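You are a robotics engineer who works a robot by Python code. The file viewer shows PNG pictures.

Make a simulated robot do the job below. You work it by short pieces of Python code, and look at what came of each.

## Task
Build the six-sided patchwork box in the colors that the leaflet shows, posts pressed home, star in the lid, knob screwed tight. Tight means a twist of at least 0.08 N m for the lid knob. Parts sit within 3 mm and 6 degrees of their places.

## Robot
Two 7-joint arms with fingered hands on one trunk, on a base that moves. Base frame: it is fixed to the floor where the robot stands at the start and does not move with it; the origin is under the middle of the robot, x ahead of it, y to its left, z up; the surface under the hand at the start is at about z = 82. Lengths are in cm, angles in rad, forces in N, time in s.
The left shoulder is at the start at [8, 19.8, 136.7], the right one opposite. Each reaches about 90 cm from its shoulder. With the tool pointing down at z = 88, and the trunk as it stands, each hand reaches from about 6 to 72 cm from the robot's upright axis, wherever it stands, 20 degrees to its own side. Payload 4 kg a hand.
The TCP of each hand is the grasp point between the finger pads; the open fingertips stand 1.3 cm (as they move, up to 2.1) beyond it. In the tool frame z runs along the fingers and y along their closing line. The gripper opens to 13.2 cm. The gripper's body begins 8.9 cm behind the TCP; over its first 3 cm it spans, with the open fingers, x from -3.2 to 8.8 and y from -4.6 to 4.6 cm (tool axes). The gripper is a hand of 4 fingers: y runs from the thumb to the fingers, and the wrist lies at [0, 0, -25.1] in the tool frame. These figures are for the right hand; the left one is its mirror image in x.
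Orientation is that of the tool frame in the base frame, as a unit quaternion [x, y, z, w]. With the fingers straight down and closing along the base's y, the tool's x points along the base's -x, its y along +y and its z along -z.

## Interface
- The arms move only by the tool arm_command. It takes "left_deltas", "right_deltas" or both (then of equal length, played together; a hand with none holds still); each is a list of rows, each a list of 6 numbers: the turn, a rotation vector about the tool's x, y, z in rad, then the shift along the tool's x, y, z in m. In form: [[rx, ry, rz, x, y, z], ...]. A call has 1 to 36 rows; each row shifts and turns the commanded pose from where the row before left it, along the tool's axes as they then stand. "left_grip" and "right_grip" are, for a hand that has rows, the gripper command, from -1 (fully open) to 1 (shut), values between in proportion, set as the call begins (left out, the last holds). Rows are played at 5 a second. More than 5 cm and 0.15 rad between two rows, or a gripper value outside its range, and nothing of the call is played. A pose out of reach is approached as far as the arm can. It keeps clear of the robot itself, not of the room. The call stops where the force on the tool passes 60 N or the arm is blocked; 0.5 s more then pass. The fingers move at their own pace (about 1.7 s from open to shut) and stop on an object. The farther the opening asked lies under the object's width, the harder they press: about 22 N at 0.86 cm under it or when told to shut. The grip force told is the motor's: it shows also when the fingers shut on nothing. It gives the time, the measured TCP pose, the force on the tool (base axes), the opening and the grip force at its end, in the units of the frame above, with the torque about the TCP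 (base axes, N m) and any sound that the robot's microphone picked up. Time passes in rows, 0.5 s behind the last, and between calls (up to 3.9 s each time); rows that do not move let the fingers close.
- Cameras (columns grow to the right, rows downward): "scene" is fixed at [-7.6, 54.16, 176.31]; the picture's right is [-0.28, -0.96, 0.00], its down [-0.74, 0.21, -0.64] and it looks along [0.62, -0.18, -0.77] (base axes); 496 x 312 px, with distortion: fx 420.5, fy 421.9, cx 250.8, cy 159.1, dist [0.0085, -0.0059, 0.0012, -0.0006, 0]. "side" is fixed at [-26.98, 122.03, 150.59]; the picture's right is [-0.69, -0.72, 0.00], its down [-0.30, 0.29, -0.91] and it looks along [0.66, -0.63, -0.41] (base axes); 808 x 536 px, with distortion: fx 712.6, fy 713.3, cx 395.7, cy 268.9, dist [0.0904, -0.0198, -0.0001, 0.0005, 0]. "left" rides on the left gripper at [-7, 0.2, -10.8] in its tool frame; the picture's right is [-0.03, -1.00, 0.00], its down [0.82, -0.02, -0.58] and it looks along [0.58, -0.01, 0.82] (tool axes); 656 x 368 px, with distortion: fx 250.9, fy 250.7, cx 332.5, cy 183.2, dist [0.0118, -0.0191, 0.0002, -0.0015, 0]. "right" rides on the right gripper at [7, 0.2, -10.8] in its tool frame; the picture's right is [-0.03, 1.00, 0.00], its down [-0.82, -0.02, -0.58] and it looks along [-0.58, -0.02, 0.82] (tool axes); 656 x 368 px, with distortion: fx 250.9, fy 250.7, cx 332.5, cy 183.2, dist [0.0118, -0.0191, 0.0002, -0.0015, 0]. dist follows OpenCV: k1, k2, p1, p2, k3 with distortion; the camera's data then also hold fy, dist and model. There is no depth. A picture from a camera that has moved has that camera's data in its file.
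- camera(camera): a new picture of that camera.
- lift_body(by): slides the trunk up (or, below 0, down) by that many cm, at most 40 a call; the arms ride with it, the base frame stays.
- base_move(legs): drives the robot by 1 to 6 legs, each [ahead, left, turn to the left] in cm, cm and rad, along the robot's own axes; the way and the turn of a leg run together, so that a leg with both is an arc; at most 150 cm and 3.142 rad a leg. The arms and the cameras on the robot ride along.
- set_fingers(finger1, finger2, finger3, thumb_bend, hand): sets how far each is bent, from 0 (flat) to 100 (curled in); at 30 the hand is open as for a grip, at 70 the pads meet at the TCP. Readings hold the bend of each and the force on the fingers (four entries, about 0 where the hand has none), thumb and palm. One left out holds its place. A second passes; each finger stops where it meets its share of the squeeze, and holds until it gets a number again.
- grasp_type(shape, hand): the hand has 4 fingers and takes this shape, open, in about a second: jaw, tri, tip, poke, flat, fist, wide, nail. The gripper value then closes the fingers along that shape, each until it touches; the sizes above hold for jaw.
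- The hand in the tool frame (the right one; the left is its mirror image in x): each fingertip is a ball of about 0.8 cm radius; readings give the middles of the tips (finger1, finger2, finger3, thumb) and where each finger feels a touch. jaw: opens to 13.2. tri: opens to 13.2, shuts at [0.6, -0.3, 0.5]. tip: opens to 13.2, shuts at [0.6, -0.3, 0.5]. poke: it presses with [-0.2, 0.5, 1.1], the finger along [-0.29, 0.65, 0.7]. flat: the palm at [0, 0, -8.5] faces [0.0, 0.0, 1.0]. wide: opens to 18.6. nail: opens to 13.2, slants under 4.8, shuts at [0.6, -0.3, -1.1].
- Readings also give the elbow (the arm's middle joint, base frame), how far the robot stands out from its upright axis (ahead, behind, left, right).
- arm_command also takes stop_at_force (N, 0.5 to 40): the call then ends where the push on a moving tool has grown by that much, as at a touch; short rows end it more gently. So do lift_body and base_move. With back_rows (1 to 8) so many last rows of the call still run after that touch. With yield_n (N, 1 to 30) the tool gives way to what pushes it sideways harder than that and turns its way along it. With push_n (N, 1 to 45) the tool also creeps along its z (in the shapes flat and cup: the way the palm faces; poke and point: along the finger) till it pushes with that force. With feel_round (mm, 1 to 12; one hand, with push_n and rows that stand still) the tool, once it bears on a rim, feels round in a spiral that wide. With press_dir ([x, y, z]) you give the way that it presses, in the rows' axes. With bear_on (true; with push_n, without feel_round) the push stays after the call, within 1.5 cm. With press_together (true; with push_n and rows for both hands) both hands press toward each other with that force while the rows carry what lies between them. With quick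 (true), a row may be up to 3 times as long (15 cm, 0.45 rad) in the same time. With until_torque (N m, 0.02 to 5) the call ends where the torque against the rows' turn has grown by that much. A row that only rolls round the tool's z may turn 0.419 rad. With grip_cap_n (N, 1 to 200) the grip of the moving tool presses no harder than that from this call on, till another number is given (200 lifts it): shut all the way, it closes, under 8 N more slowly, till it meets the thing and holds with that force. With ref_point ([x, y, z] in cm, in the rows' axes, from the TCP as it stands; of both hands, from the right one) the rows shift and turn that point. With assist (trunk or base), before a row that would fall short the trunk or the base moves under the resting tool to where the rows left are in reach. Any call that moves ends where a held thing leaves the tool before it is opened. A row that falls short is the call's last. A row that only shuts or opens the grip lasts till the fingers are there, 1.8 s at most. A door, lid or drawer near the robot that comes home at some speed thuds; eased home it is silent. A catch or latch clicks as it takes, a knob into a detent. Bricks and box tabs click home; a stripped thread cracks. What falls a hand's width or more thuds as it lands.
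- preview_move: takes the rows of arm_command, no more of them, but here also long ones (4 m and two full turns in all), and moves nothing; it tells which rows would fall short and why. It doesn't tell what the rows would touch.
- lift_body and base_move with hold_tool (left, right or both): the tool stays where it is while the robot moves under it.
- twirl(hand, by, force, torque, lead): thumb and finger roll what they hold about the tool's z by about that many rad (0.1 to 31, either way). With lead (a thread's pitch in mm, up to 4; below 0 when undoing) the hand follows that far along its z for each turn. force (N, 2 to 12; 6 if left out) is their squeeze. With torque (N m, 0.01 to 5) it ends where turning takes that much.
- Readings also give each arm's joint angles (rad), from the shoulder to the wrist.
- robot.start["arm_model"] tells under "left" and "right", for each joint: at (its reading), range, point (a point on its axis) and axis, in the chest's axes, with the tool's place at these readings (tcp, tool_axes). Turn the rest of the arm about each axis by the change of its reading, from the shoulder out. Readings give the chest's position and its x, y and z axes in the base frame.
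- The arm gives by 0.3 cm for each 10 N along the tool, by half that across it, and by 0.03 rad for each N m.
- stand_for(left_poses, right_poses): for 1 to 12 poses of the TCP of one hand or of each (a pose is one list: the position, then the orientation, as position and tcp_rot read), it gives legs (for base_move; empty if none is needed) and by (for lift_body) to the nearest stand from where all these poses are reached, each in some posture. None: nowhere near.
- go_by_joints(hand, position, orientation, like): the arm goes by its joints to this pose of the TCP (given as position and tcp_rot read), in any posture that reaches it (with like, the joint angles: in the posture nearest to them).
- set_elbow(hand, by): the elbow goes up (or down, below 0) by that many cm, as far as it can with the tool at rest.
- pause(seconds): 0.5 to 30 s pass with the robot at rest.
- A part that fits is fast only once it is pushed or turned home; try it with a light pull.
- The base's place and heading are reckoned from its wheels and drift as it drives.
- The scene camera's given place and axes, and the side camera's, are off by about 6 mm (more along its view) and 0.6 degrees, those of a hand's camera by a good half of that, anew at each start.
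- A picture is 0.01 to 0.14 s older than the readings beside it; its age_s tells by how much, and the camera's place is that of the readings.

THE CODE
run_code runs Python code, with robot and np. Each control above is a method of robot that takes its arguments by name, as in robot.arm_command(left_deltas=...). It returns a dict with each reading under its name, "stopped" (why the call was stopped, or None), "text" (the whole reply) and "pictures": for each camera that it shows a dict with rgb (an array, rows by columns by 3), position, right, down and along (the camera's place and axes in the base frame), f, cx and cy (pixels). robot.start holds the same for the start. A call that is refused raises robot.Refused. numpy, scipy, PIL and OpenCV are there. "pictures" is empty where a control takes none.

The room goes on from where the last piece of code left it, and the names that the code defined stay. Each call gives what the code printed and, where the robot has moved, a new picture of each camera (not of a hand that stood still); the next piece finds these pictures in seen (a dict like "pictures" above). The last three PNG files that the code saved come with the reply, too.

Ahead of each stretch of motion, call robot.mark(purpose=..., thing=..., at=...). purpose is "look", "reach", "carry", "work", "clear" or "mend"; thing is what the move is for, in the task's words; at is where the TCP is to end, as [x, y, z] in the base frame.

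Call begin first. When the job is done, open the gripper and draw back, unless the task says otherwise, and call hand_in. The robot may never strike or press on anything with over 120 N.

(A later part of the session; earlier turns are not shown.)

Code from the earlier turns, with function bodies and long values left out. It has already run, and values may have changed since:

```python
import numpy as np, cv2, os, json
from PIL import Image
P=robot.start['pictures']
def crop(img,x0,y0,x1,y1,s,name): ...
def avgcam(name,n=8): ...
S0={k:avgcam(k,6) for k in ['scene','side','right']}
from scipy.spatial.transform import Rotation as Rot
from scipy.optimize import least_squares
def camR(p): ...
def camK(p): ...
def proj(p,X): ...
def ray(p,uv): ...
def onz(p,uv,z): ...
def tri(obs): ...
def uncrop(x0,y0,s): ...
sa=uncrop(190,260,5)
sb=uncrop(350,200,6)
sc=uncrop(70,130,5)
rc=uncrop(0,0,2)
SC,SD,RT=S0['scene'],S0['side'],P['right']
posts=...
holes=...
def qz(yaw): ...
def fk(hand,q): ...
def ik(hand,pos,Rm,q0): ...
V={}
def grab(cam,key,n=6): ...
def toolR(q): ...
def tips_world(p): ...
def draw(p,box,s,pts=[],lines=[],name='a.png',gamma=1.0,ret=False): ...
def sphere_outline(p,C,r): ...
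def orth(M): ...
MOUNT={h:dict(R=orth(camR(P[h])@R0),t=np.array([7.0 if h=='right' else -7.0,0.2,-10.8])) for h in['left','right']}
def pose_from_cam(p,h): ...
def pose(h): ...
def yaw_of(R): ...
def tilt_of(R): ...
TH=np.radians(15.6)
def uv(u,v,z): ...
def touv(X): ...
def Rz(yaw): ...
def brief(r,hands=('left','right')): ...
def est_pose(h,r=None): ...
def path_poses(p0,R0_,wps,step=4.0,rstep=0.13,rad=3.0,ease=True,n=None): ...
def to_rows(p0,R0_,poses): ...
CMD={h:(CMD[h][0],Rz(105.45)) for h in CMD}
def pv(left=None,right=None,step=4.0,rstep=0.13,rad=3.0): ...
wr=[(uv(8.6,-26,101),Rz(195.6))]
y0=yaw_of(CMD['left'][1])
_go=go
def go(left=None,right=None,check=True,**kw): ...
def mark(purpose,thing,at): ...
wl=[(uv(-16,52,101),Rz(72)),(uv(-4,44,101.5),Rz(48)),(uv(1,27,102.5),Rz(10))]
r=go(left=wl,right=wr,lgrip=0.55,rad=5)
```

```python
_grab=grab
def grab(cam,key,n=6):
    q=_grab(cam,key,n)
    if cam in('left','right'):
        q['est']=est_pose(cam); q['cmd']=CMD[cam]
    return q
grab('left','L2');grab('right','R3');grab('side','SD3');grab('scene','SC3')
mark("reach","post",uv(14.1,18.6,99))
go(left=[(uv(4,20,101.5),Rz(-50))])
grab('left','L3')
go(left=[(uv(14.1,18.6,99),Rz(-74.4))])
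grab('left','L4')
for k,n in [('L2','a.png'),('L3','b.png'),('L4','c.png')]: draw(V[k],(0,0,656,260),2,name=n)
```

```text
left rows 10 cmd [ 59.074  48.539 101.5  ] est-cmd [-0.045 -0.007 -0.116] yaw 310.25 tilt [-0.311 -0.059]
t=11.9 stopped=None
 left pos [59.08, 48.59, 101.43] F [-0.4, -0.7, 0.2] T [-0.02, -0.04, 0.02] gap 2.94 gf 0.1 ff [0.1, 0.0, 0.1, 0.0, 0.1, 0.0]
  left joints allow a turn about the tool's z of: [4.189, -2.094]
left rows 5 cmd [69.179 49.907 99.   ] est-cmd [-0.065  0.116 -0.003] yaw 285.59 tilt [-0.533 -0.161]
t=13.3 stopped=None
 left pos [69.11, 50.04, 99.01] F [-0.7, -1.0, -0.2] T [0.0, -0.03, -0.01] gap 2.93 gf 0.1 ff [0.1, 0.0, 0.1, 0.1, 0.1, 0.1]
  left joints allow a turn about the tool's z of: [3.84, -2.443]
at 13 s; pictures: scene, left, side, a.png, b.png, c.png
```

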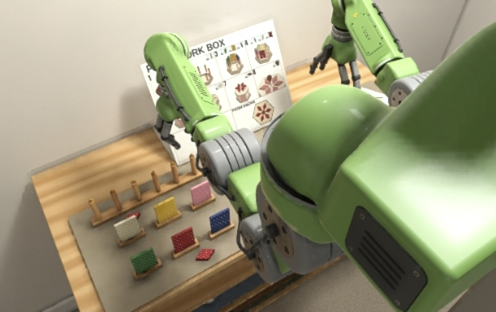

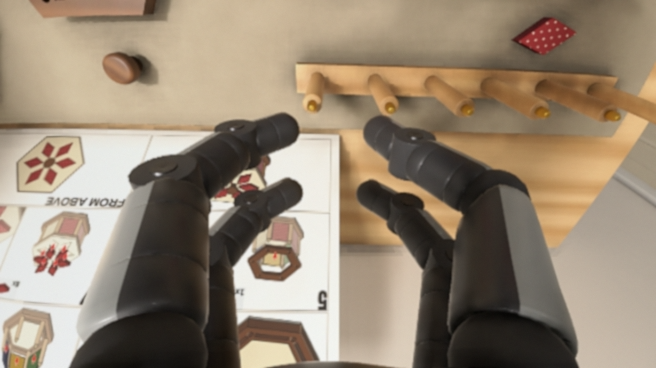

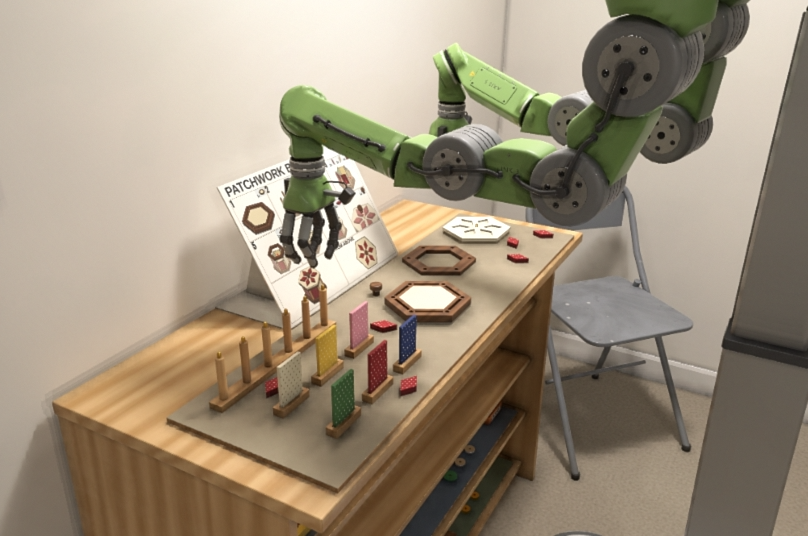

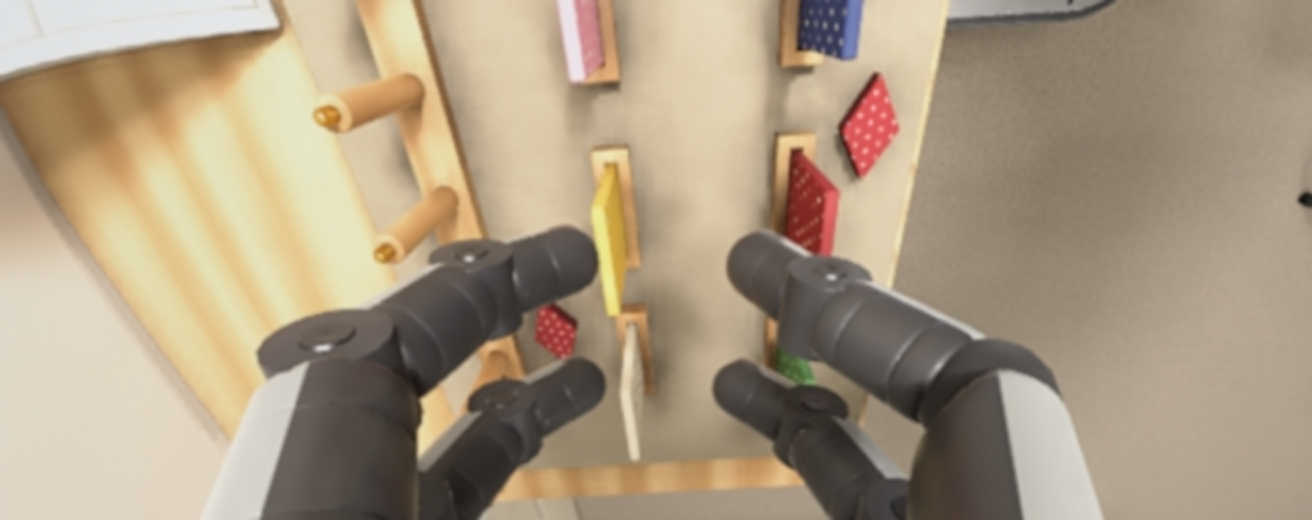

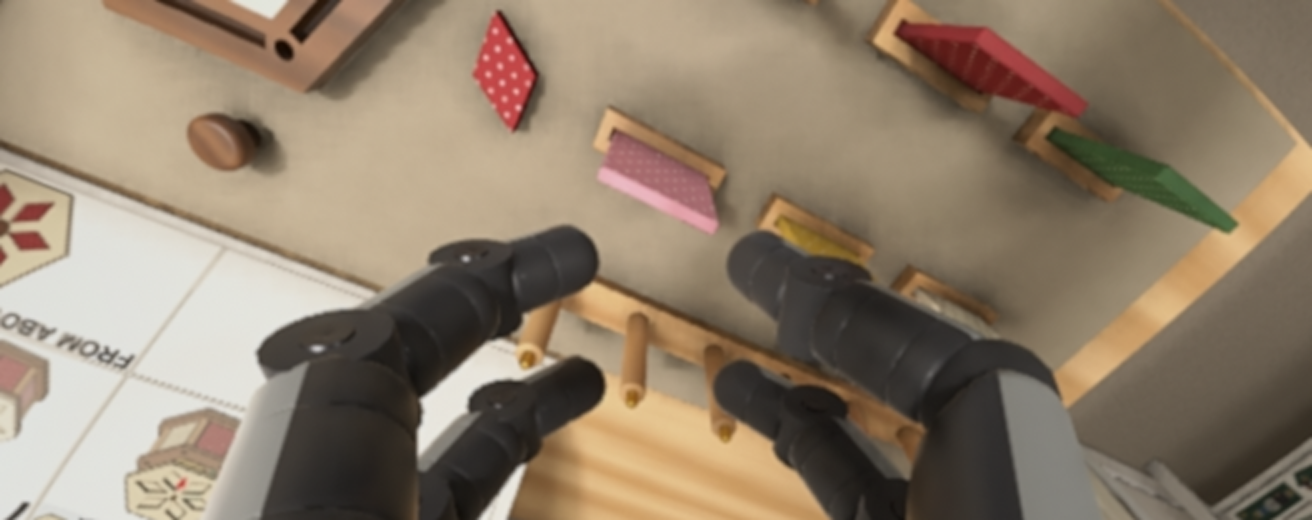

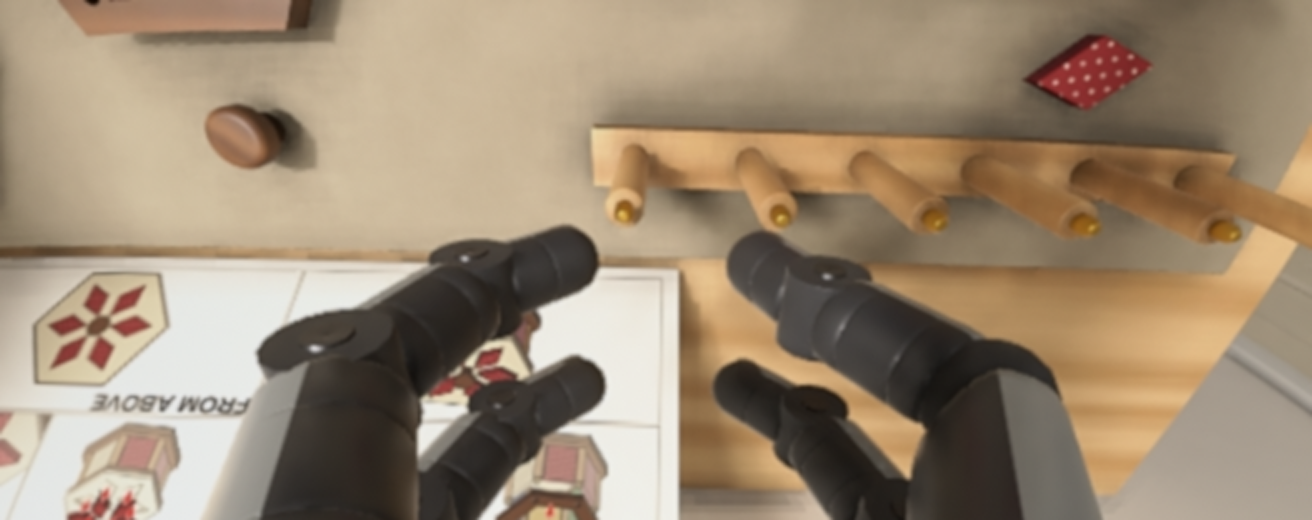

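```python
def sheet(items,name,w=16,s=8,cols=5,gamma=1.0,marks=None):
    """items: (view key,(u,v),label); tiles centred on rounded uv"""
    T=[]
    for i,(k,c,lab) in enumerate(items):
        p=V[k] if isinstance(k,str) else k
        im=cv2.copyMakeBorder(p['rgb'],60,60,60,60,cv2.BORDER_CONSTANT)
        cx,cy=int(round(c[0])),int(round(c[1]))
        t=im[cy-w+60:cy+w+61,cx-w+60:cx+w+61]
        if gamma!=1:t=(255*(t/255.)**gamma).astype(np.uint8)
        t=np.ascontiguousarray(cv2.resize(t,None,fx=s,fy=s,interpolation=cv2.INTER_CUBIC))
        f=lambda q:tuple(int(round(x*16)) for x in((np.array(q)-[cx-w,cy-w]+0.5)*s-0.5))
        cv2.circle(t,f(c),28,(0,255,255),-1,cv2.LINE_AA,4)
        if marks and marks[i] is not None:
            for ln in marks[i]:
                cv2.polylines(t,[np.array([f(q) for q in ln],np.int32).reshape(-1,1,2)],False,(0,255,0),1,cv2.LINE_AA,4)
        cv2.putText(t,str(lab),(3,14),cv2.FONT_HERSHEY_SIMPLEX,0.5,(0,0,255),1,cv2.LINE_AA)
        T.append(cv2.copyMakeBorder(t,1,1,1,1,cv2.BORDER_CONSTANT))
    while len(T)%cols:T.append(np.zeros_like(T[0]))
    Image.fromarray(np.vstack([np.hstack(T[i:i+cols]) for i in range(0,len(T),cols)])).save(name)
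V['SC0']=dict(SC,cam='scene');V['SD0']=dict(SD,cam='side')
V['R0']=dict(S0['right'],cam='right')
OBS={}
def ob(k,**kw):
    for n,c in kw.items(): OBS[(k,n)]=np.array(c,float)
ob('L2',pin3=rc(327,117),pin2=rc(386,252),dE_a=rc(878,73),dE_b=rc(900,127),dE_c=rc(862,178),dE_d=rc(843,130),yelL=rc(613,314),yelR=rc(600,208),whL=rc(635,458),pinkL=rc(577,80),redR=rc(832,192),bluL=rc(848,57),dF_a=rc(557,304))
ob('L3',pin6=rc(528,359),pin5=rc(633,398),pin4=rc(726,433),dD_a=rc(499,12),dD_b=rc(535,77),dD_c=rc(513,131),dD_d=rc(473,72),pinkL=rc(716,228),pinkR=rc(602,173),redR=rc(984,33),redL=rc(1083,111),grnR=rc(1163,172),grnL=rc(1235,228),h5=rc(284,48),knob=rc(219,141))
ob('L4',pin6=rc(625,212),pin5=rc(782,216),pin4=rc(934,220),pin3=rc(1085,226),pin2=rc(1224,231),knob=rc(239,136),dF_a=rc(1034,77),dF_b=rc(1099,36),dF_c=rc(1152,64),dF_d=rc(1089,108))
it=[(k,c,k+' '+n) for (k,n),c in OBS.items()]
sheet(it[:20],'a.png',w=12,s=10); sheet(it[20:],'b.png',w=12,s=10)
draw(V['R3'],(240,10,460,360),4,name='c.png')
```

```text
at 13 s; pictures: a.png, b.png, c.png
```

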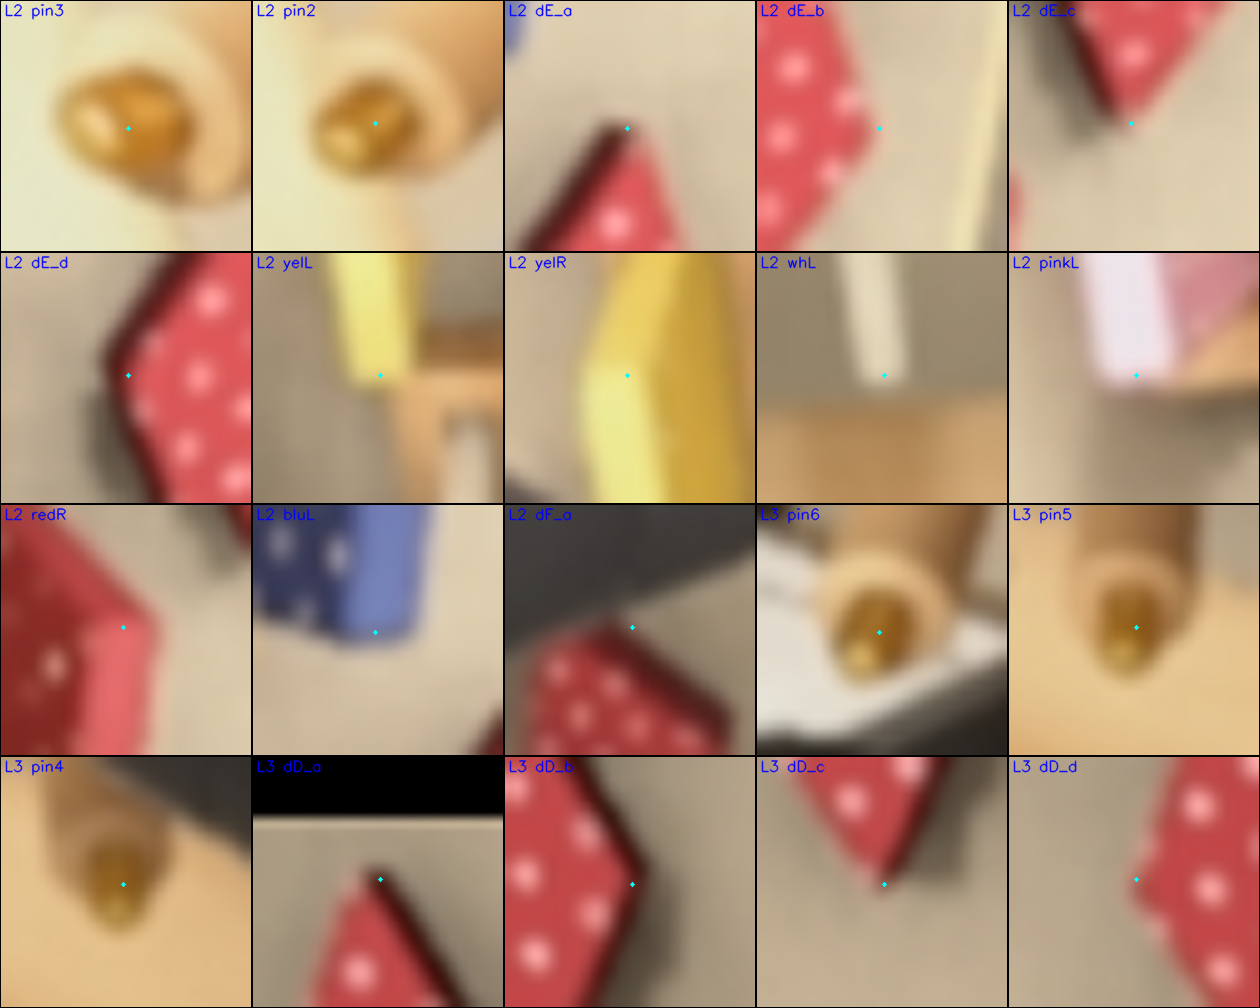

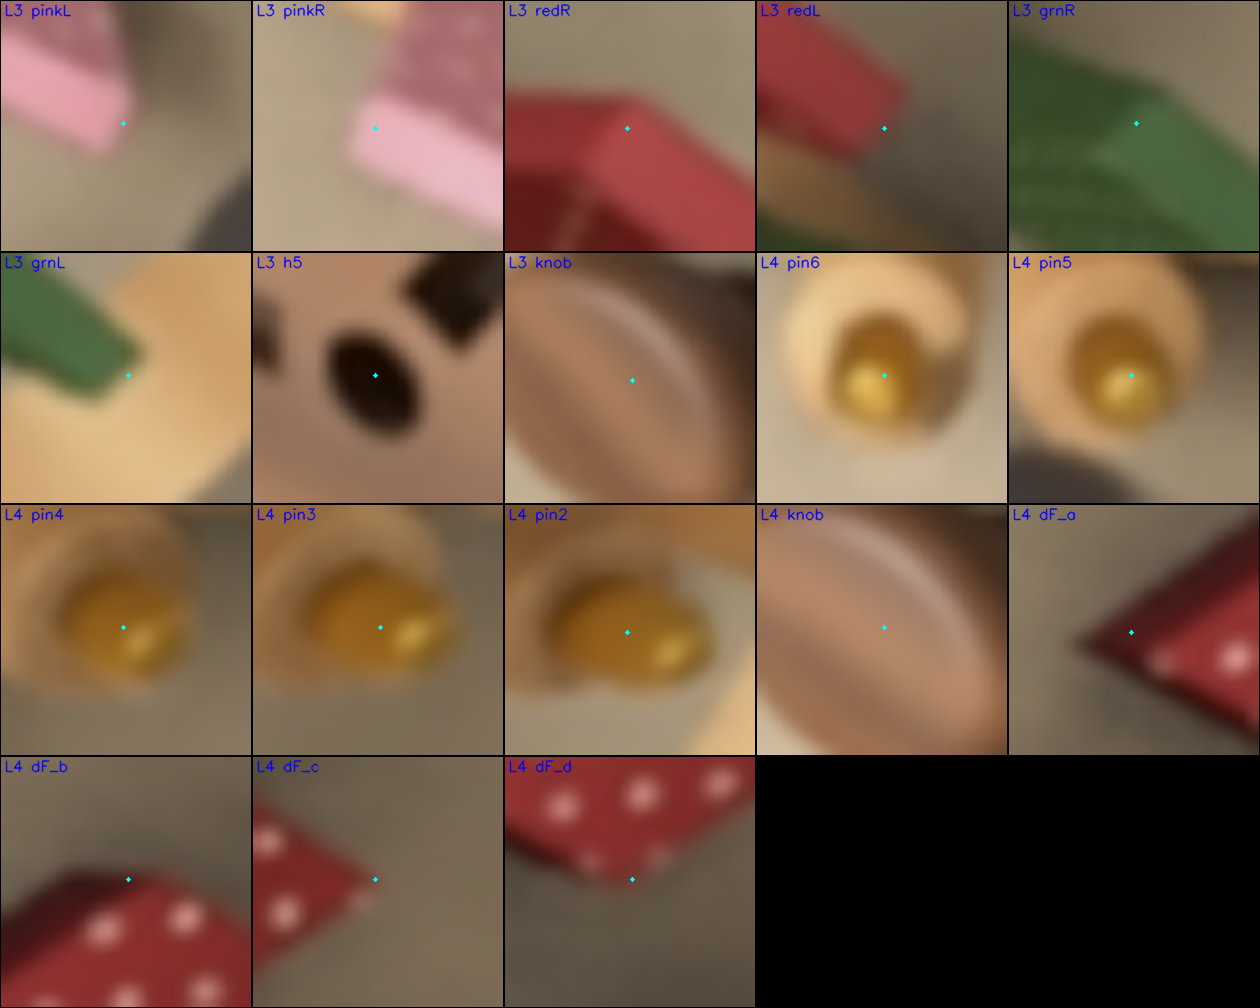

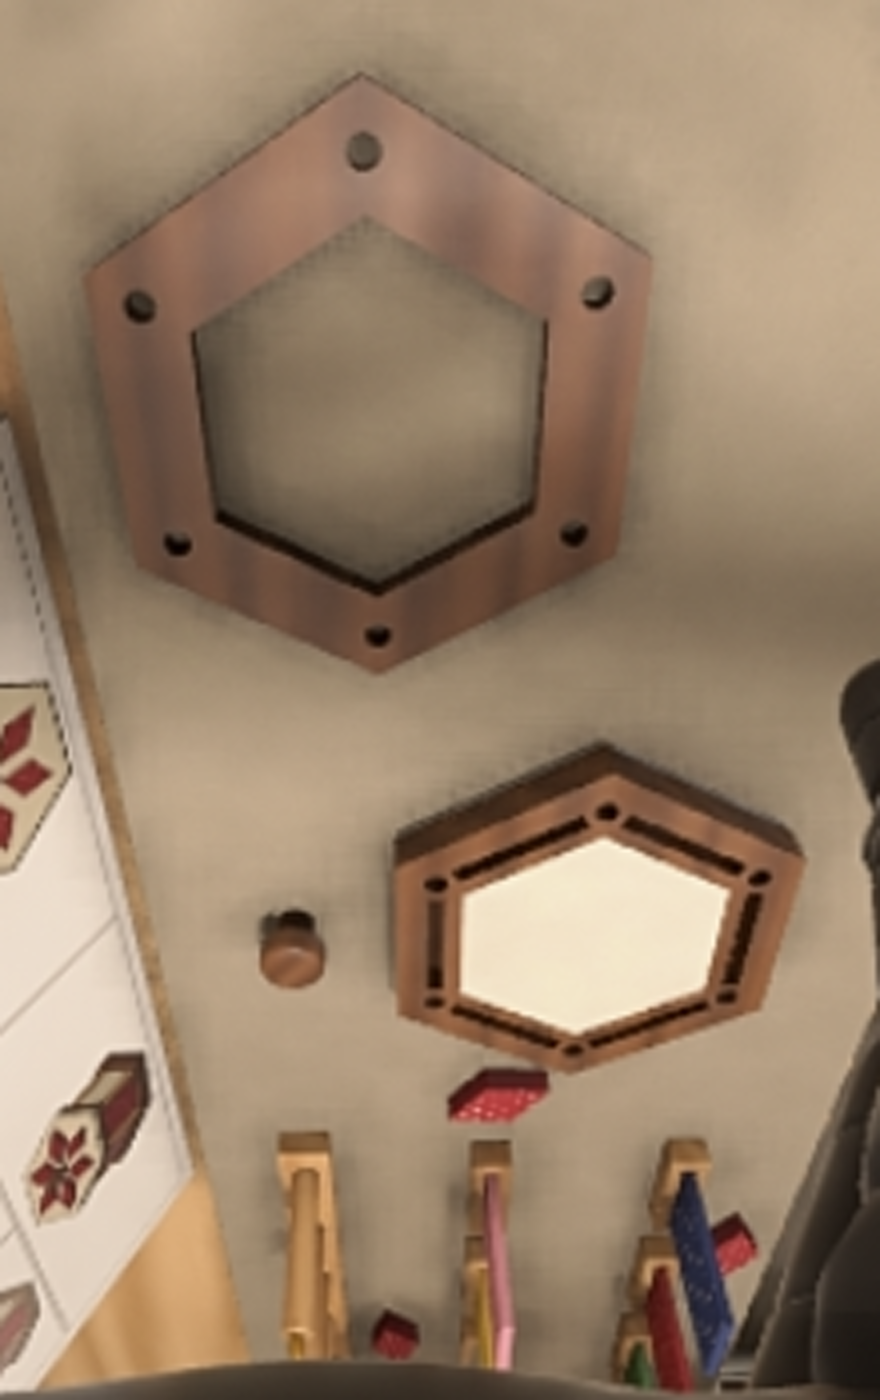

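```python
def adj(k,**kw):
    for n,o in kw.items():
        if o is None: OBS.pop((k,n),None)
        else: OBS[(k,n)]=OBS[(k,n)]+np.array(o)
adj('L2',pin3=(-.3,-.5),pin2=(-.8,.5),dE_a=(.9,-.6),dE_b=(0,.2),dE_c=(-.5,.9),dE_d=(-.6,-.5),yelL=(0,1.3),yelR=(-1.3,-.8),whL=(-.2,1.3),pinkL=(0,1.3),redR=(.4,-1),bluL=(.4,1.3),dF_a=None)
adj('L3',pin6=(-.5,.3),pin5=(-.7,.3),pin4=(-.5,.2),dD_a=(-2.2,-1.1),dD_b=(-.2,-.2),dD_c=(-.4,1.6),dD_d=(-.7,1.1),pinkL=(-.3,.6),pinkR=(-2,-.2),redR=(-1.9,.3),redL=(-.3,0),grnR=(-.8,-.1),grnL=(-.6,.3),h5=(-.1,.9),knob=None)
adj('L4',pin6=(-.6,-.7),pin5=(-.9,-.1),pin4=(.2,-.2),pin3=(-.1,-.5),pin2=(.4,0),dF_a=(.9,2.8),dF_b=(2.4,-.5),dF_c=(.6,.4),dF_d=(-1,1.7),knob=None)
c3=uncrop(240,10,4)
ob('R3',h1=c3(607,811),h0=c3(436,884),h5=c3(434,1002),h4=c3(573,1050),h3=c3(727,996),h2=c3(759,878),r1=c3(364,151),r0=c3(140,306),r5=c3(177,544),r4=c3(377,636),r3=c3(574,534),r2=c3(598,293))
ob('R0',h1=rc(1025,194),h2=rc(1106,60),h3=rc(1240,22),h4=rc(1278,123),h5=rc(1196,238),r2=rc(736,298),r3=rc(841,267),r4=rc(901,328),r5=rc(859,404),r0=rc(771,424),r1=rc(711,378))
ob('R1',h0=rc(496,32),h5=rc(639,25),r1=rc(78,104),r0=rc(189,205),r5=rc(300,200),r4=rc(314,83),pin6=rc(985,194),pin5=rc(1109,191),pin4=rc(1226,189))
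ob('R2',h0=(351,33),h5=(411,61),h4=(479,14),r0=(127,25),r5=(198,52),r4=(244,3))
for i,(a,b,c) in enumerate(holes): ob('SC0',**{'h%d'%i:sc(*a)}); ob('SD0',**{'h%d'%i:sb(*b)})
ob('SD0',r1=sb(616,286),r0=sb(439,286),r5=sb(351,347),r4=sb(450,413),r3=sb(637,413),r2=sb(718,348))
for i,(a,b) in enumerate(posts): ob('SC0',**{'pin%d'%(i+1):sc(*a)+[0.2,0.8]}); ob('SD0',**{'pin%d'%(i+1):sa(*b)+[0,2.5]})
for n,a,b in [('whL',(222,476),(444,535)),('whR',(326,428),(548,459)),('yelL',(419,382),(635,388)),('yelR',(517,336),(728,323)),('pinkL',(605,291),(803,264)),('pinkR',(696,250),(885,207)),('grnL',(303,639),(713,626)),('grnR',(408,587),(814,547)),('redL',(508,534),(895,471)),('redR',(608,485),(981,401)),('bluL',(699,434),(1051,335)),('bluR',(792,390),(1129,277))]:
    ob('SC0',**{n:sc(*a)});ob('SD0',**{n:sa(*b)})
it=[(k,c,k+' '+n) for (k,n),c in OBS.items() if k in('R0','R1','R2','R3')]
sheet(it,'a.png',w=9,s=10,cols=7)
it=[(k,c,k+' '+n) for (k,n),c in OBS.items() if k in('SC0','SD0')]
sheet(it,'b.png',w=6,s=12,cols=8)
p=V['L3'];p_,R_=pose_from_cam(p,'left');T=p_+p['tips']@R_.T
draw(p,(240,100,420,230),7,proj(p,T),[sphere_outline(p,t,0.8) for t in T],gamma=0.6,name='c.png')
```

```text
at 13 s; pictures: a.png, b.png, c.png
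```

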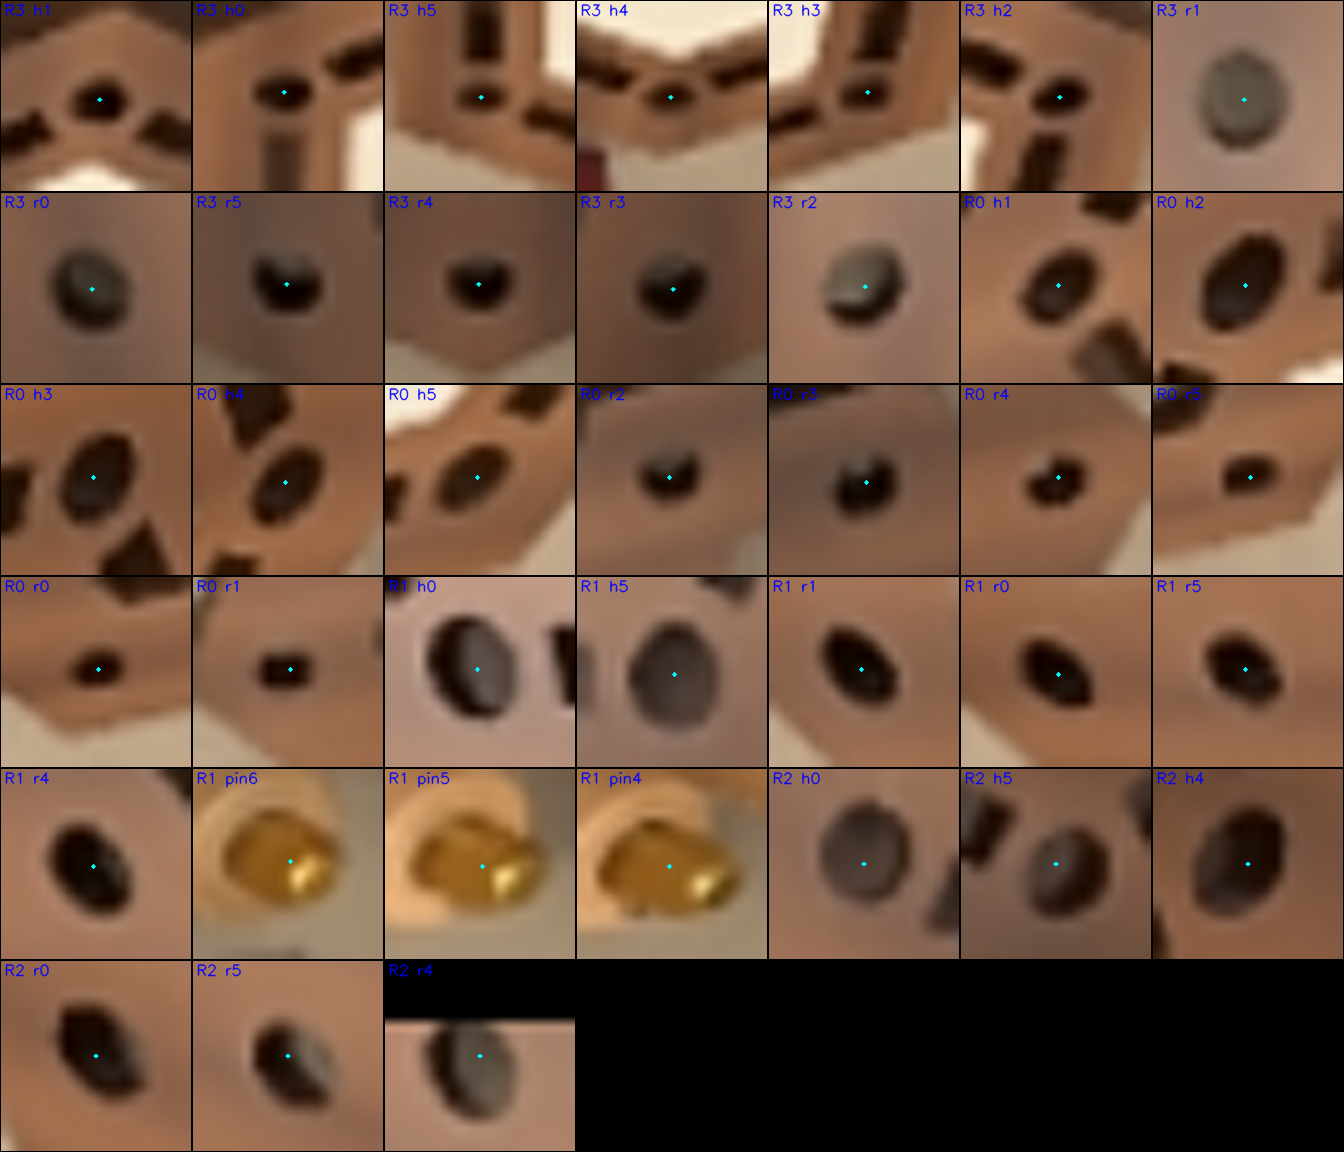

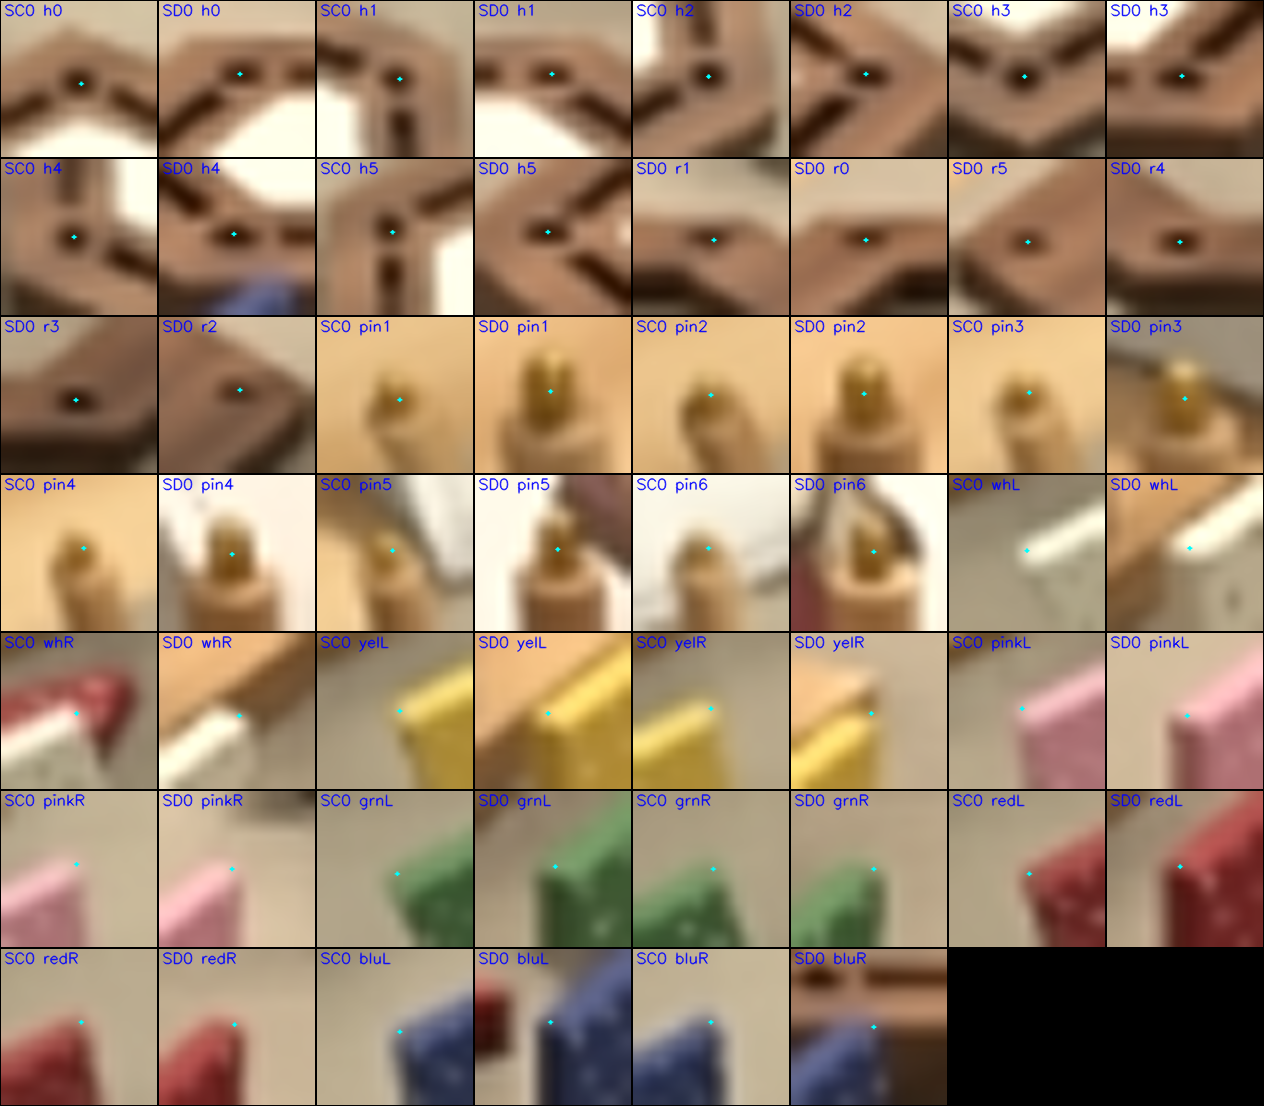

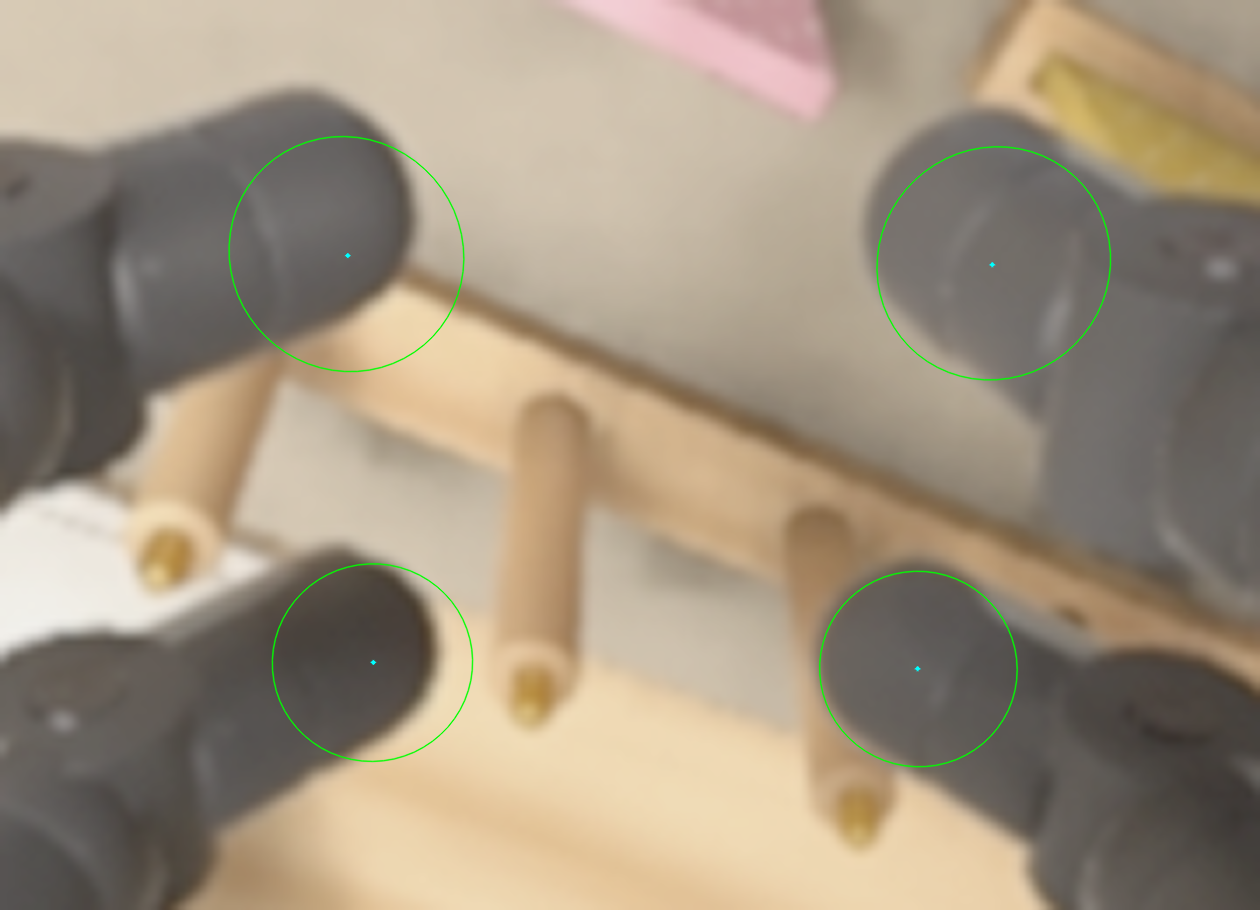

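```python
adj('R3',r1=(-.2,0),h2=(0,-.1),h3=(-.2,.1),r5=(0,-.1))
adj('R0',r2=(0,-.3),r3=(0,0),r4=(-.2,.2),r1=(-.5,.2),h3=(.4,.1),h5=(-.4,0),h2=(-.2,-.2),h4=(.1,.3))
adj('R1',h0=(-.5,-.1),h5=(0,.2),r1=(-.1,-.2),r5=(-.1,.2),r4=(-.2,.3),pin6=(-.7,-.1),pin5=(-.4,-.1),pin4=(0,.2))
adj('R2',h0=(.2,-1.0),h5=(1.2,.9),h4=(-.9,-.3),r0=(.6,-.4),r5=(.7,.9),r4=(-.8,.9))
adj('SC0',pin1=(-.7,-.4),pin2=(-.5,.2),pin3=(-.5,.1),pin4=(-.7,.3),pin5=(-.7,.2),pin6=(-.6,.2))
def hand_pose(p):
    """fused tool pose of a stored hand view"""
    if 'est' in p: return p['est']
    p1,R1=pose_from_cam(p,p['cam'])
    if 'tcp' in p: return (p1+p['tcp'])/2,orth(0.6*R1+0.4*toolR(p['quat']))
    return p1,R1
def mkcam(p,pos,Rwc): 
    q={k:p[k] for k in('f','fy','cx','cy','dist','rgb')}; q.update(position=pos,right=Rwc[0],down=Rwc[1],along=Rwc[2]); return q
def rv(v): return Rot.from_rotvec(v).as_matrix()
def handcam(p,h,tp,tR,cal):
    return mkcam(p,tp+tR@(MOUNT[h]['t']+cal[3:]),rv(cal[:3])@MOUNT[h]['R']@tR.T)
def fixcam(p,cal): return mkcam(p,p['position']+cal[3:],rv(cal[:3])@orth(camR(p)))
def hexpts(x,y,z,a,r): # index 0 at a-30deg, going clockwise
    t=a-np.pi/6-np.arange(6)*np.pi/3
    return np.c_[x+r*np.cos(t),y+r*np.sin(t),np.full(6,z)]
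TIPOBS=[]  # (hand, point in tool frame, pixel, sigma)
p=V['L3'];p_,R_=pose_from_cam(p,'left');T=p['tips']
for (i,j),o in [((0,3),(-4.4,-5.0)),((1,2),(-3.0,-2.3))]:
    m=(T[i]+T[j])/2; TIPOBS.append(('left',m,proj(p,p_+R_@m)[0]+o,np.array([0.8,1.5])))
p=V['R1'];p_,R_=pose_from_cam(p,'right');T=p['tips']
CAL={c:np.zeros(6) for c in['left','right','scene','side']}
def BA(verbose=True,usetips=True):
    global PTS,CAMS,HEX,CAL,VD
    keys=sorted({k for k,n in OBS}); hv=[k for k in keys if V[k]['cam'] in('left','right')]
    names=sorted({n for k,n in OBS}); ishex=lambda n:len(n)==2 and n[0] in'hr' and n[1].isdigit()
    free=[n for n in names if not ishex(n) and sum(1 for k,m in OBS if m==n)>=2]
    X0=[tri([(V[k],c) for (k,m),c in OBS.items() if m==n])[0] for n in free]
    x0=np.r_[np.zeros(24+6*len(hv)),[60.6,28.2,84,TH,7],[74.8,10.1,83,TH,7],np.ravel(X0)]
    HP={k:hand_pose(V[k]) for k in hv}
    def unpack(x):
        cal={c:x[6*i:6*i+6] for i,c in enumerate(['left','right','scene','side'])}
        cams={};vd={}
        for k in keys:
            c=V[k]['cam']
            if k in hv:
                dl=x[24+6*hv.index(k):30+6*hv.index(k)];vd[k]=dl
                cams[k]=handcam(V[k],c,HP[k][0]+dl[3:],rv(dl[:3])@HP[k][1],cal[c])
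            else: cams[k]=fixcam(V[k],cal[c])
        o=24+6*len(hv); pts={}
        for pre,hx in(('h',x[o:o+5]),('r',x[o+5:o+10])):
            for i,q in enumerate(hexpts(*hx)): pts[pre+str(i)]=q
        for i,n in enumerate(free): pts[n]=x[o+10+3*i:o+13+3*i]
        return cal,cams,pts,vd,(x[o:o+5],x[o+5:o+10])
    def f(x):
        cal,cams,pts,vd,_=unpack(x); r=[]
        for k in keys:
            ns=[n for kk,n in OBS if kk==k and n in pts]
            if not ns: continue
            sg=np.array([0.3 if ishex(n) else 0.5 for n in ns])[:,None]
            r.append(((proj(cams[k],[pts[n] for n in ns])-[OBS[(k,n)] for n in ns])/sg).ravel())
        for c in cal: r.append(cal[c]/([.005]*3+[.3]*3 if c in('left','right') else [.01]*3+[.8]*3))
        for k in vd: r.append(vd[k]/([.002,.002,.01,.7,.7,.1] if k=='R0' else [.002]*3+[.12]*3 if k=='R1' else [.0012]*3+[.06]*3))
        if usetips:
            for h,m,px,sg in TIPOBS:
                r.append((proj(handcam(P[h],h,np.zeros(3),np.eye(3),cal[h]),m)[0]-px)/sg)
        for grp,s in(([n for n in free if n.startswith('pin') and n[3].isdigit()],0.02),([n for n in free if n[-1] in'LR'],0.04)):
            z=np.array([pts[n][2] for n in grp]); r.append((z-z.mean())/s)
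        return np.concatenate(r)
    s=least_squares(f,x0,loss='soft_l1',f_scale=1.5)
    CAL,CAMS,PTS,VD,HEX=unpack(s.x)
    sd=np.sqrt(np.diag(np.linalg.inv(s.jac.T@s.jac)))
    if verbose:
        print('rms',np.sqrt(np.mean(s.fun**2)))
        for i,c in enumerate(CAL): print(c,np.degrees(CAL[c][:3]),CAL[c][3:],'+-',np.degrees(sd[6*i:6*i+3]),sd[6*i+3:6*i+6])
        for k in VD: print(k,np.degrees(VD[k][:3]),VD[k][3:])
        for hx in HEX: print('hex',hx[:3],np.degrees(hx[3]),hx[4])
        for n in free: print(n,PTS[n],touv(PTS[n]))
        for (k,n),c in OBS.items():
            if n in PTS:
                e=proj(CAMS[k],PTS[n])[0]-c
                if np.abs(e).max()>0.8: print('  res',k,n,e)
BA(usetips=False)
print('-----');BA()
```

```text
rms 17.993042512289726
left [0.153 0.099 0.147] [ 0.458 -0.2    0.077] +- [0.226 0.166 0.147] [0.119 0.1   0.212]
right [ 0.389  0.256 -0.442] [-0.457  0.05  -0.075] +- [0.109 0.122 0.13 ] [0.098 0.1   0.216]
scene [-0.97  -0.307 -0.345] [ 0.461  0.317 -0.134] +- [0.267 0.228 0.18 ] [0.455 0.448 0.448]
side [ 0.203 -0.901 -0.129] [1.577 0.267 0.133] +- [0.112 0.137 0.159] [0.436 0.332 0.36 ]
L2 [ 0.006 -0.002  0.241] [-0.067  0.013 -0.011]
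L3 [ 0.013  0.021 -0.038] [-0.066 -0.022  0.124]
L4 [-0.03  -0.017 -0.068] [ 0.081 -0.055 -0.095]
R0 [ 0.028  0.007 -0.67 ] [ 0.051 -0.332  0.074]
R1 [-0.004 -0.01  -0.056] [ 0.044  0.212 -0.015]
R2 [-0.002 -0.    -0.   ] [-0.015  0.012 -0.03 ]
R3 [ 0.015 -0.003  0.005] [0.05  0.01  0.012]
hex [61.642 27.227 85.318] 15.53805497212049 6.989453395834066
hex [74.903  9.167 84.243] 15.43788932834476 6.990049276854847
bluL [48.51  48.162 91.845] [-6.277 22.478 91.845]
bluR [49.728 43.213 91.82 ] [-6.434 17.383 91.82 ]
grnL [43.24  67.252 91.826] [-6.218 42.282 91.826]
grnR [44.603 62.347 91.784] [-6.225 37.191 91.784]
pin1 [61.382 74.887 92.206] [13.308 44.757 92.206]
pin2 [62.959 69.479 92.201] [13.373 39.124 92.201]
pin3 [64.432 64.193 92.207] [13.37  33.636 92.207]
pin4 [65.817 59.    92.206] [13.307 28.262 92.206]
pin5 [67.299 53.733 92.203] [13.319 22.79  92.203]
pin6 [68.751 48.43  92.203] [13.291 17.292 92.203]
pinkL [58.103 50.848 91.835] [ 3.686 22.485 91.835]
pinkR [59.585 45.742 91.816] [ 3.74  17.168 91.816]
redL [45.902 57.712 91.825] [-6.221 32.378 91.825]
redR [47.242 52.686 91.799] [-6.281 27.176 91.799]
whL [52.699 70.014 91.844] [ 3.634 42.399 91.844]
whR [54.077 65.016 91.82 ] [ 3.618 37.214 91.82 ]
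yelL [55.381 60.471 91.854] [ 3.652 32.486 91.854]
yelR [56.776 55.343 91.824] [ 3.616 27.172 91.824]
  res L2 pin3 [ 47.539 117.624]
  res L2 pin2 [35.623 89.551]
  res L2 pinkL [-0.286 -1.053]
  res L3 pin4 [-0.811  0.122]
  res L3 pinkL [1.016 0.164]
-----
rms 17.90476002925636
left [0.235 0.113 0.174] [ 0.367 -0.227  0.314] +- [0.227 0.162 0.14 ] [0.103 0.049 0.146]
right [ 0.383  0.234 -0.403] [-0.426  0.054  0.123] +- [0.109 0.12  0.127] [0.096 0.099 0.173]
scene [-0.926 -0.268 -0.307] [ 0.453  0.202 -0.278] +- [0.266 0.223 0.177] [0.446 0.435 0.432]
side [ 0.209 -0.862 -0.11 ] [ 1.444  0.208 -0.045] +- [0.112 0.133 0.158] [0.403 0.323 0.335]
L2 [0.009 0.002 0.237] [-0.096  0.032 -0.006]
L3 [ 0.01   0.018 -0.032] [-0.053 -0.025  0.127]
L4 [-0.03  -0.018 -0.068] [ 0.104 -0.071 -0.083]
R0 [ 0.029  0.006 -0.671] [ 0.069 -0.384  0.073]
R1 [-0.008 -0.011 -0.056] [ 0.044  0.2   -0.026]
R2 [-0.003 -0.001  0.001] [-0.014  0.008 -0.034]
R3 [ 0.015 -0.     0.005] [0.042 0.009 0.01 ]
hex [61.61  27.2   85.098] 15.58370149376984 6.9932674071450815
hex [74.893  9.139 84.021] 15.482085676115169 6.994774787499226
bluL [48.474 48.118 91.62 ] [-6.323 22.445 91.62 ]
bluR [49.694 43.169 91.595] [-6.479 17.351 91.595]
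grnL [43.191 67.211 91.599] [-6.277 42.256 91.599]
grnR [44.555 62.306 91.558] [-6.282 37.164 91.558]
pin1 [61.323 74.873 91.988] [13.248 44.759 91.988]
pin2 [62.906 69.458 91.982] [13.316 39.118 91.982]
pin3 [64.38  64.175 91.989] [13.315 33.634 91.989]
pin4 [65.766 58.984 91.988] [13.254 28.261 91.988]
pin5 [67.251 53.717 91.985] [13.268 22.789 91.985]
pin6 [68.706 48.413 91.985] [13.244 17.289 91.985]
pinkL [58.063 50.812 91.61 ] [ 3.637 22.462 91.61 ]
pinkR [59.539 45.715 91.592] [ 3.689 17.155 91.592]
redL [45.856 57.672 91.6  ] [-6.275 32.352 91.6  ]
redR [47.2   52.645 91.575] [-6.333 27.148 91.575]
whL [52.652 69.99  91.62 ] [ 3.583 42.388 91.62 ]
whR [54.029 64.987 91.595] [ 3.564 37.199 91.595]
yelL [55.341 60.437 91.629] [ 3.604 32.464 91.629]
yelR [56.737 55.304 91.598] [ 3.569 27.145 91.598]
  res L2 pin3 [ 47.724 117.779]
  res L2 pin2 [35.793 89.583]
  res L2 pinkL [-0.276 -0.93 ]
  res L3 pinkL [0.877 0.168]
at 13 s; pictures: none, as the robot has not moved
```

```python
OBS[('L2','pin5')]=OBS.pop(('L2','pin3'));OBS[('L2','pin4')]=OBS.pop(('L2','pin2'))
BA(usetips=False);print('------');BA()
```

```text
rms 0.46731619422544474
left [ 0.077 -0.078  0.069] [ 0.368 -0.117  0.079] +- [0.197 0.154 0.136] [0.099 0.092 0.209]
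right [ 0.395  0.216 -0.373] [-0.382  0.061 -0.036] +- [0.108 0.118 0.123] [0.093 0.097 0.212]
scene [-0.833 -0.166 -0.284] [ 0.367 -0.011  0.138] +- [0.257 0.215 0.168] [0.438 0.422 0.433]
side [ 0.181 -0.853 -0.132] [1.215 0.368 0.134] +- [0.11  0.13  0.152] [0.401 0.318 0.353]
L2 [-0.008  0.013  0.017] [-0.055  0.007 -0.023]
L3 [ 0.001 -0.005 -0.01 ] [-0.029  0.003  0.038]
L4 [-0.01  -0.006 -0.001] [ 0.033 -0.068 -0.016]
R0 [ 0.029  0.007 -0.674] [ 0.074 -0.449  0.079]
R1 [-0.003 -0.02  -0.045] [ 0.038  0.193 -0.02 ]
R2 [-0.004 -0.003 -0.002] [-0.008  0.008 -0.029]
R3 [ 0.01  -0.001  0.005] [0.038 0.004 0.009]
hex [61.572 27.183 85.224] 15.612630844844192 7.002885259003045
hex [74.884  9.105 84.149] 15.518539791877927 7.004051776517299
bluL [48.477 48.061 91.698] [-6.336 22.389 91.698]
bluR [49.686 43.132 91.677] [-6.496 17.317 91.677]
grnL [43.127 67.274 91.695] [-6.321 42.333 91.695]
grnR [44.503 62.347 91.65 ] [-6.322 37.218 91.65 ]
pin1 [61.252 74.956 92.157] [13.201 44.858 92.157]
pin2 [62.74  69.641 92.156] [13.206 39.339 92.156]
pin3 [64.235 64.318 92.158] [13.214 33.81  92.158]
pin4 [65.692 58.993 92.154] [13.186 28.289 92.154]
pin5 [67.193 53.698 92.154] [13.207 22.786 92.154]
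pin6 [68.646 48.381 92.155] [13.177 17.274 92.155]
pinkL [58.12  50.761 91.688] [ 3.678 22.397 91.688]
pinkR [59.559 45.684 91.673] [ 3.699 17.12  91.673]
redL [45.815 57.691 91.687] [-6.309 32.381 91.687]
redR [47.182 52.634 91.657] [-6.353 27.142 91.657]
whL [52.736 70.004 91.687] [ 3.668 42.379 91.687]
whR [54.024 65.014 91.678] [ 3.566 37.226 91.678]
yelL [55.423 60.415 91.7  ] [ 3.677 32.42  91.7  ]
yelR [56.816 55.258 91.67 ] [ 3.632 27.079 91.67 ]
------
rms 0.4717423839151377
left [ 0.109 -0.053  0.104] [ 0.334 -0.182  0.221] +- [0.195 0.15  0.126] [0.087 0.047 0.132]
right [ 0.391  0.203 -0.349] [-0.361  0.072  0.085] +- [0.108 0.116 0.119] [0.091 0.097 0.158]
scene [-0.809 -0.156 -0.254] [ 0.325 -0.029  0.074] +- [0.255 0.214 0.163] [0.43  0.417 0.411]
side [ 0.185 -0.833 -0.112] [1.096 0.385 0.034] +- [0.11  0.125 0.15 ] [0.376 0.312 0.322]
L2 [-0.001  0.012  0.022] [-0.057  0.038 -0.021]
L3 [-0.002 -0.004 -0.011] [-0.025 -0.014  0.041]
L4 [-0.01  -0.005 -0.   ] [ 0.033 -0.096 -0.014]
R0 [ 0.03   0.007 -0.675] [ 0.073 -0.491  0.078]
R1 [-0.006 -0.02  -0.044] [ 0.033  0.192 -0.026]
R2 [-0.003 -0.003 -0.001] [-0.008  0.008 -0.032]
R3 [ 0.011 -0.     0.005] [0.037 0.005 0.008]
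hex [61.542 27.176 85.076] 15.640456504403668 7.008274816126525
hex [74.873  9.09  84.   ] 15.545685335042466 7.010107642528978
bluL [48.43  48.06  91.553] [-6.381 22.401 91.553]
bluR [49.646 43.128 91.532] [-6.536 17.324 91.532]
grnL [43.076 67.276 91.548] [-6.37  42.349 91.548]
grnR [44.453 62.349 91.504] [-6.369 37.233 91.504]
pin1 [61.201 74.979 92.01 ] [13.158 44.894 92.01 ]
pin2 [62.696 69.655 92.008] [13.167 39.364 92.008]
pin3 [64.192 64.334 92.011] [13.177 33.837 92.011]
pin4 [65.651 59.011 92.007] [13.151 28.318 92.007]
pin5 [67.154 53.714 92.007] [13.174 22.811 92.007]
pin6 [68.612 48.397 92.008] [13.148 17.298 92.008]
pinkL [58.073 50.768 91.544] [ 3.635 22.417 91.544]
pinkR [59.515 45.693 91.529] [ 3.659 17.141 91.529]
redL [45.766 57.694 91.542] [-6.356 32.397 91.542]
redR [47.134 52.636 91.513] [-6.399 27.158 91.513]
whL [52.68  70.022 91.543] [ 3.618 42.411 91.543]
whR [53.973 65.026 91.533] [ 3.521 37.252 91.533]
yelL [55.373 60.425 91.555] [ 3.631 32.444 91.555]
yelR [56.768 55.266 91.525] [ 3.588 27.099 91.525]
at 13 s; pictures: none, as the robot has not moved
```

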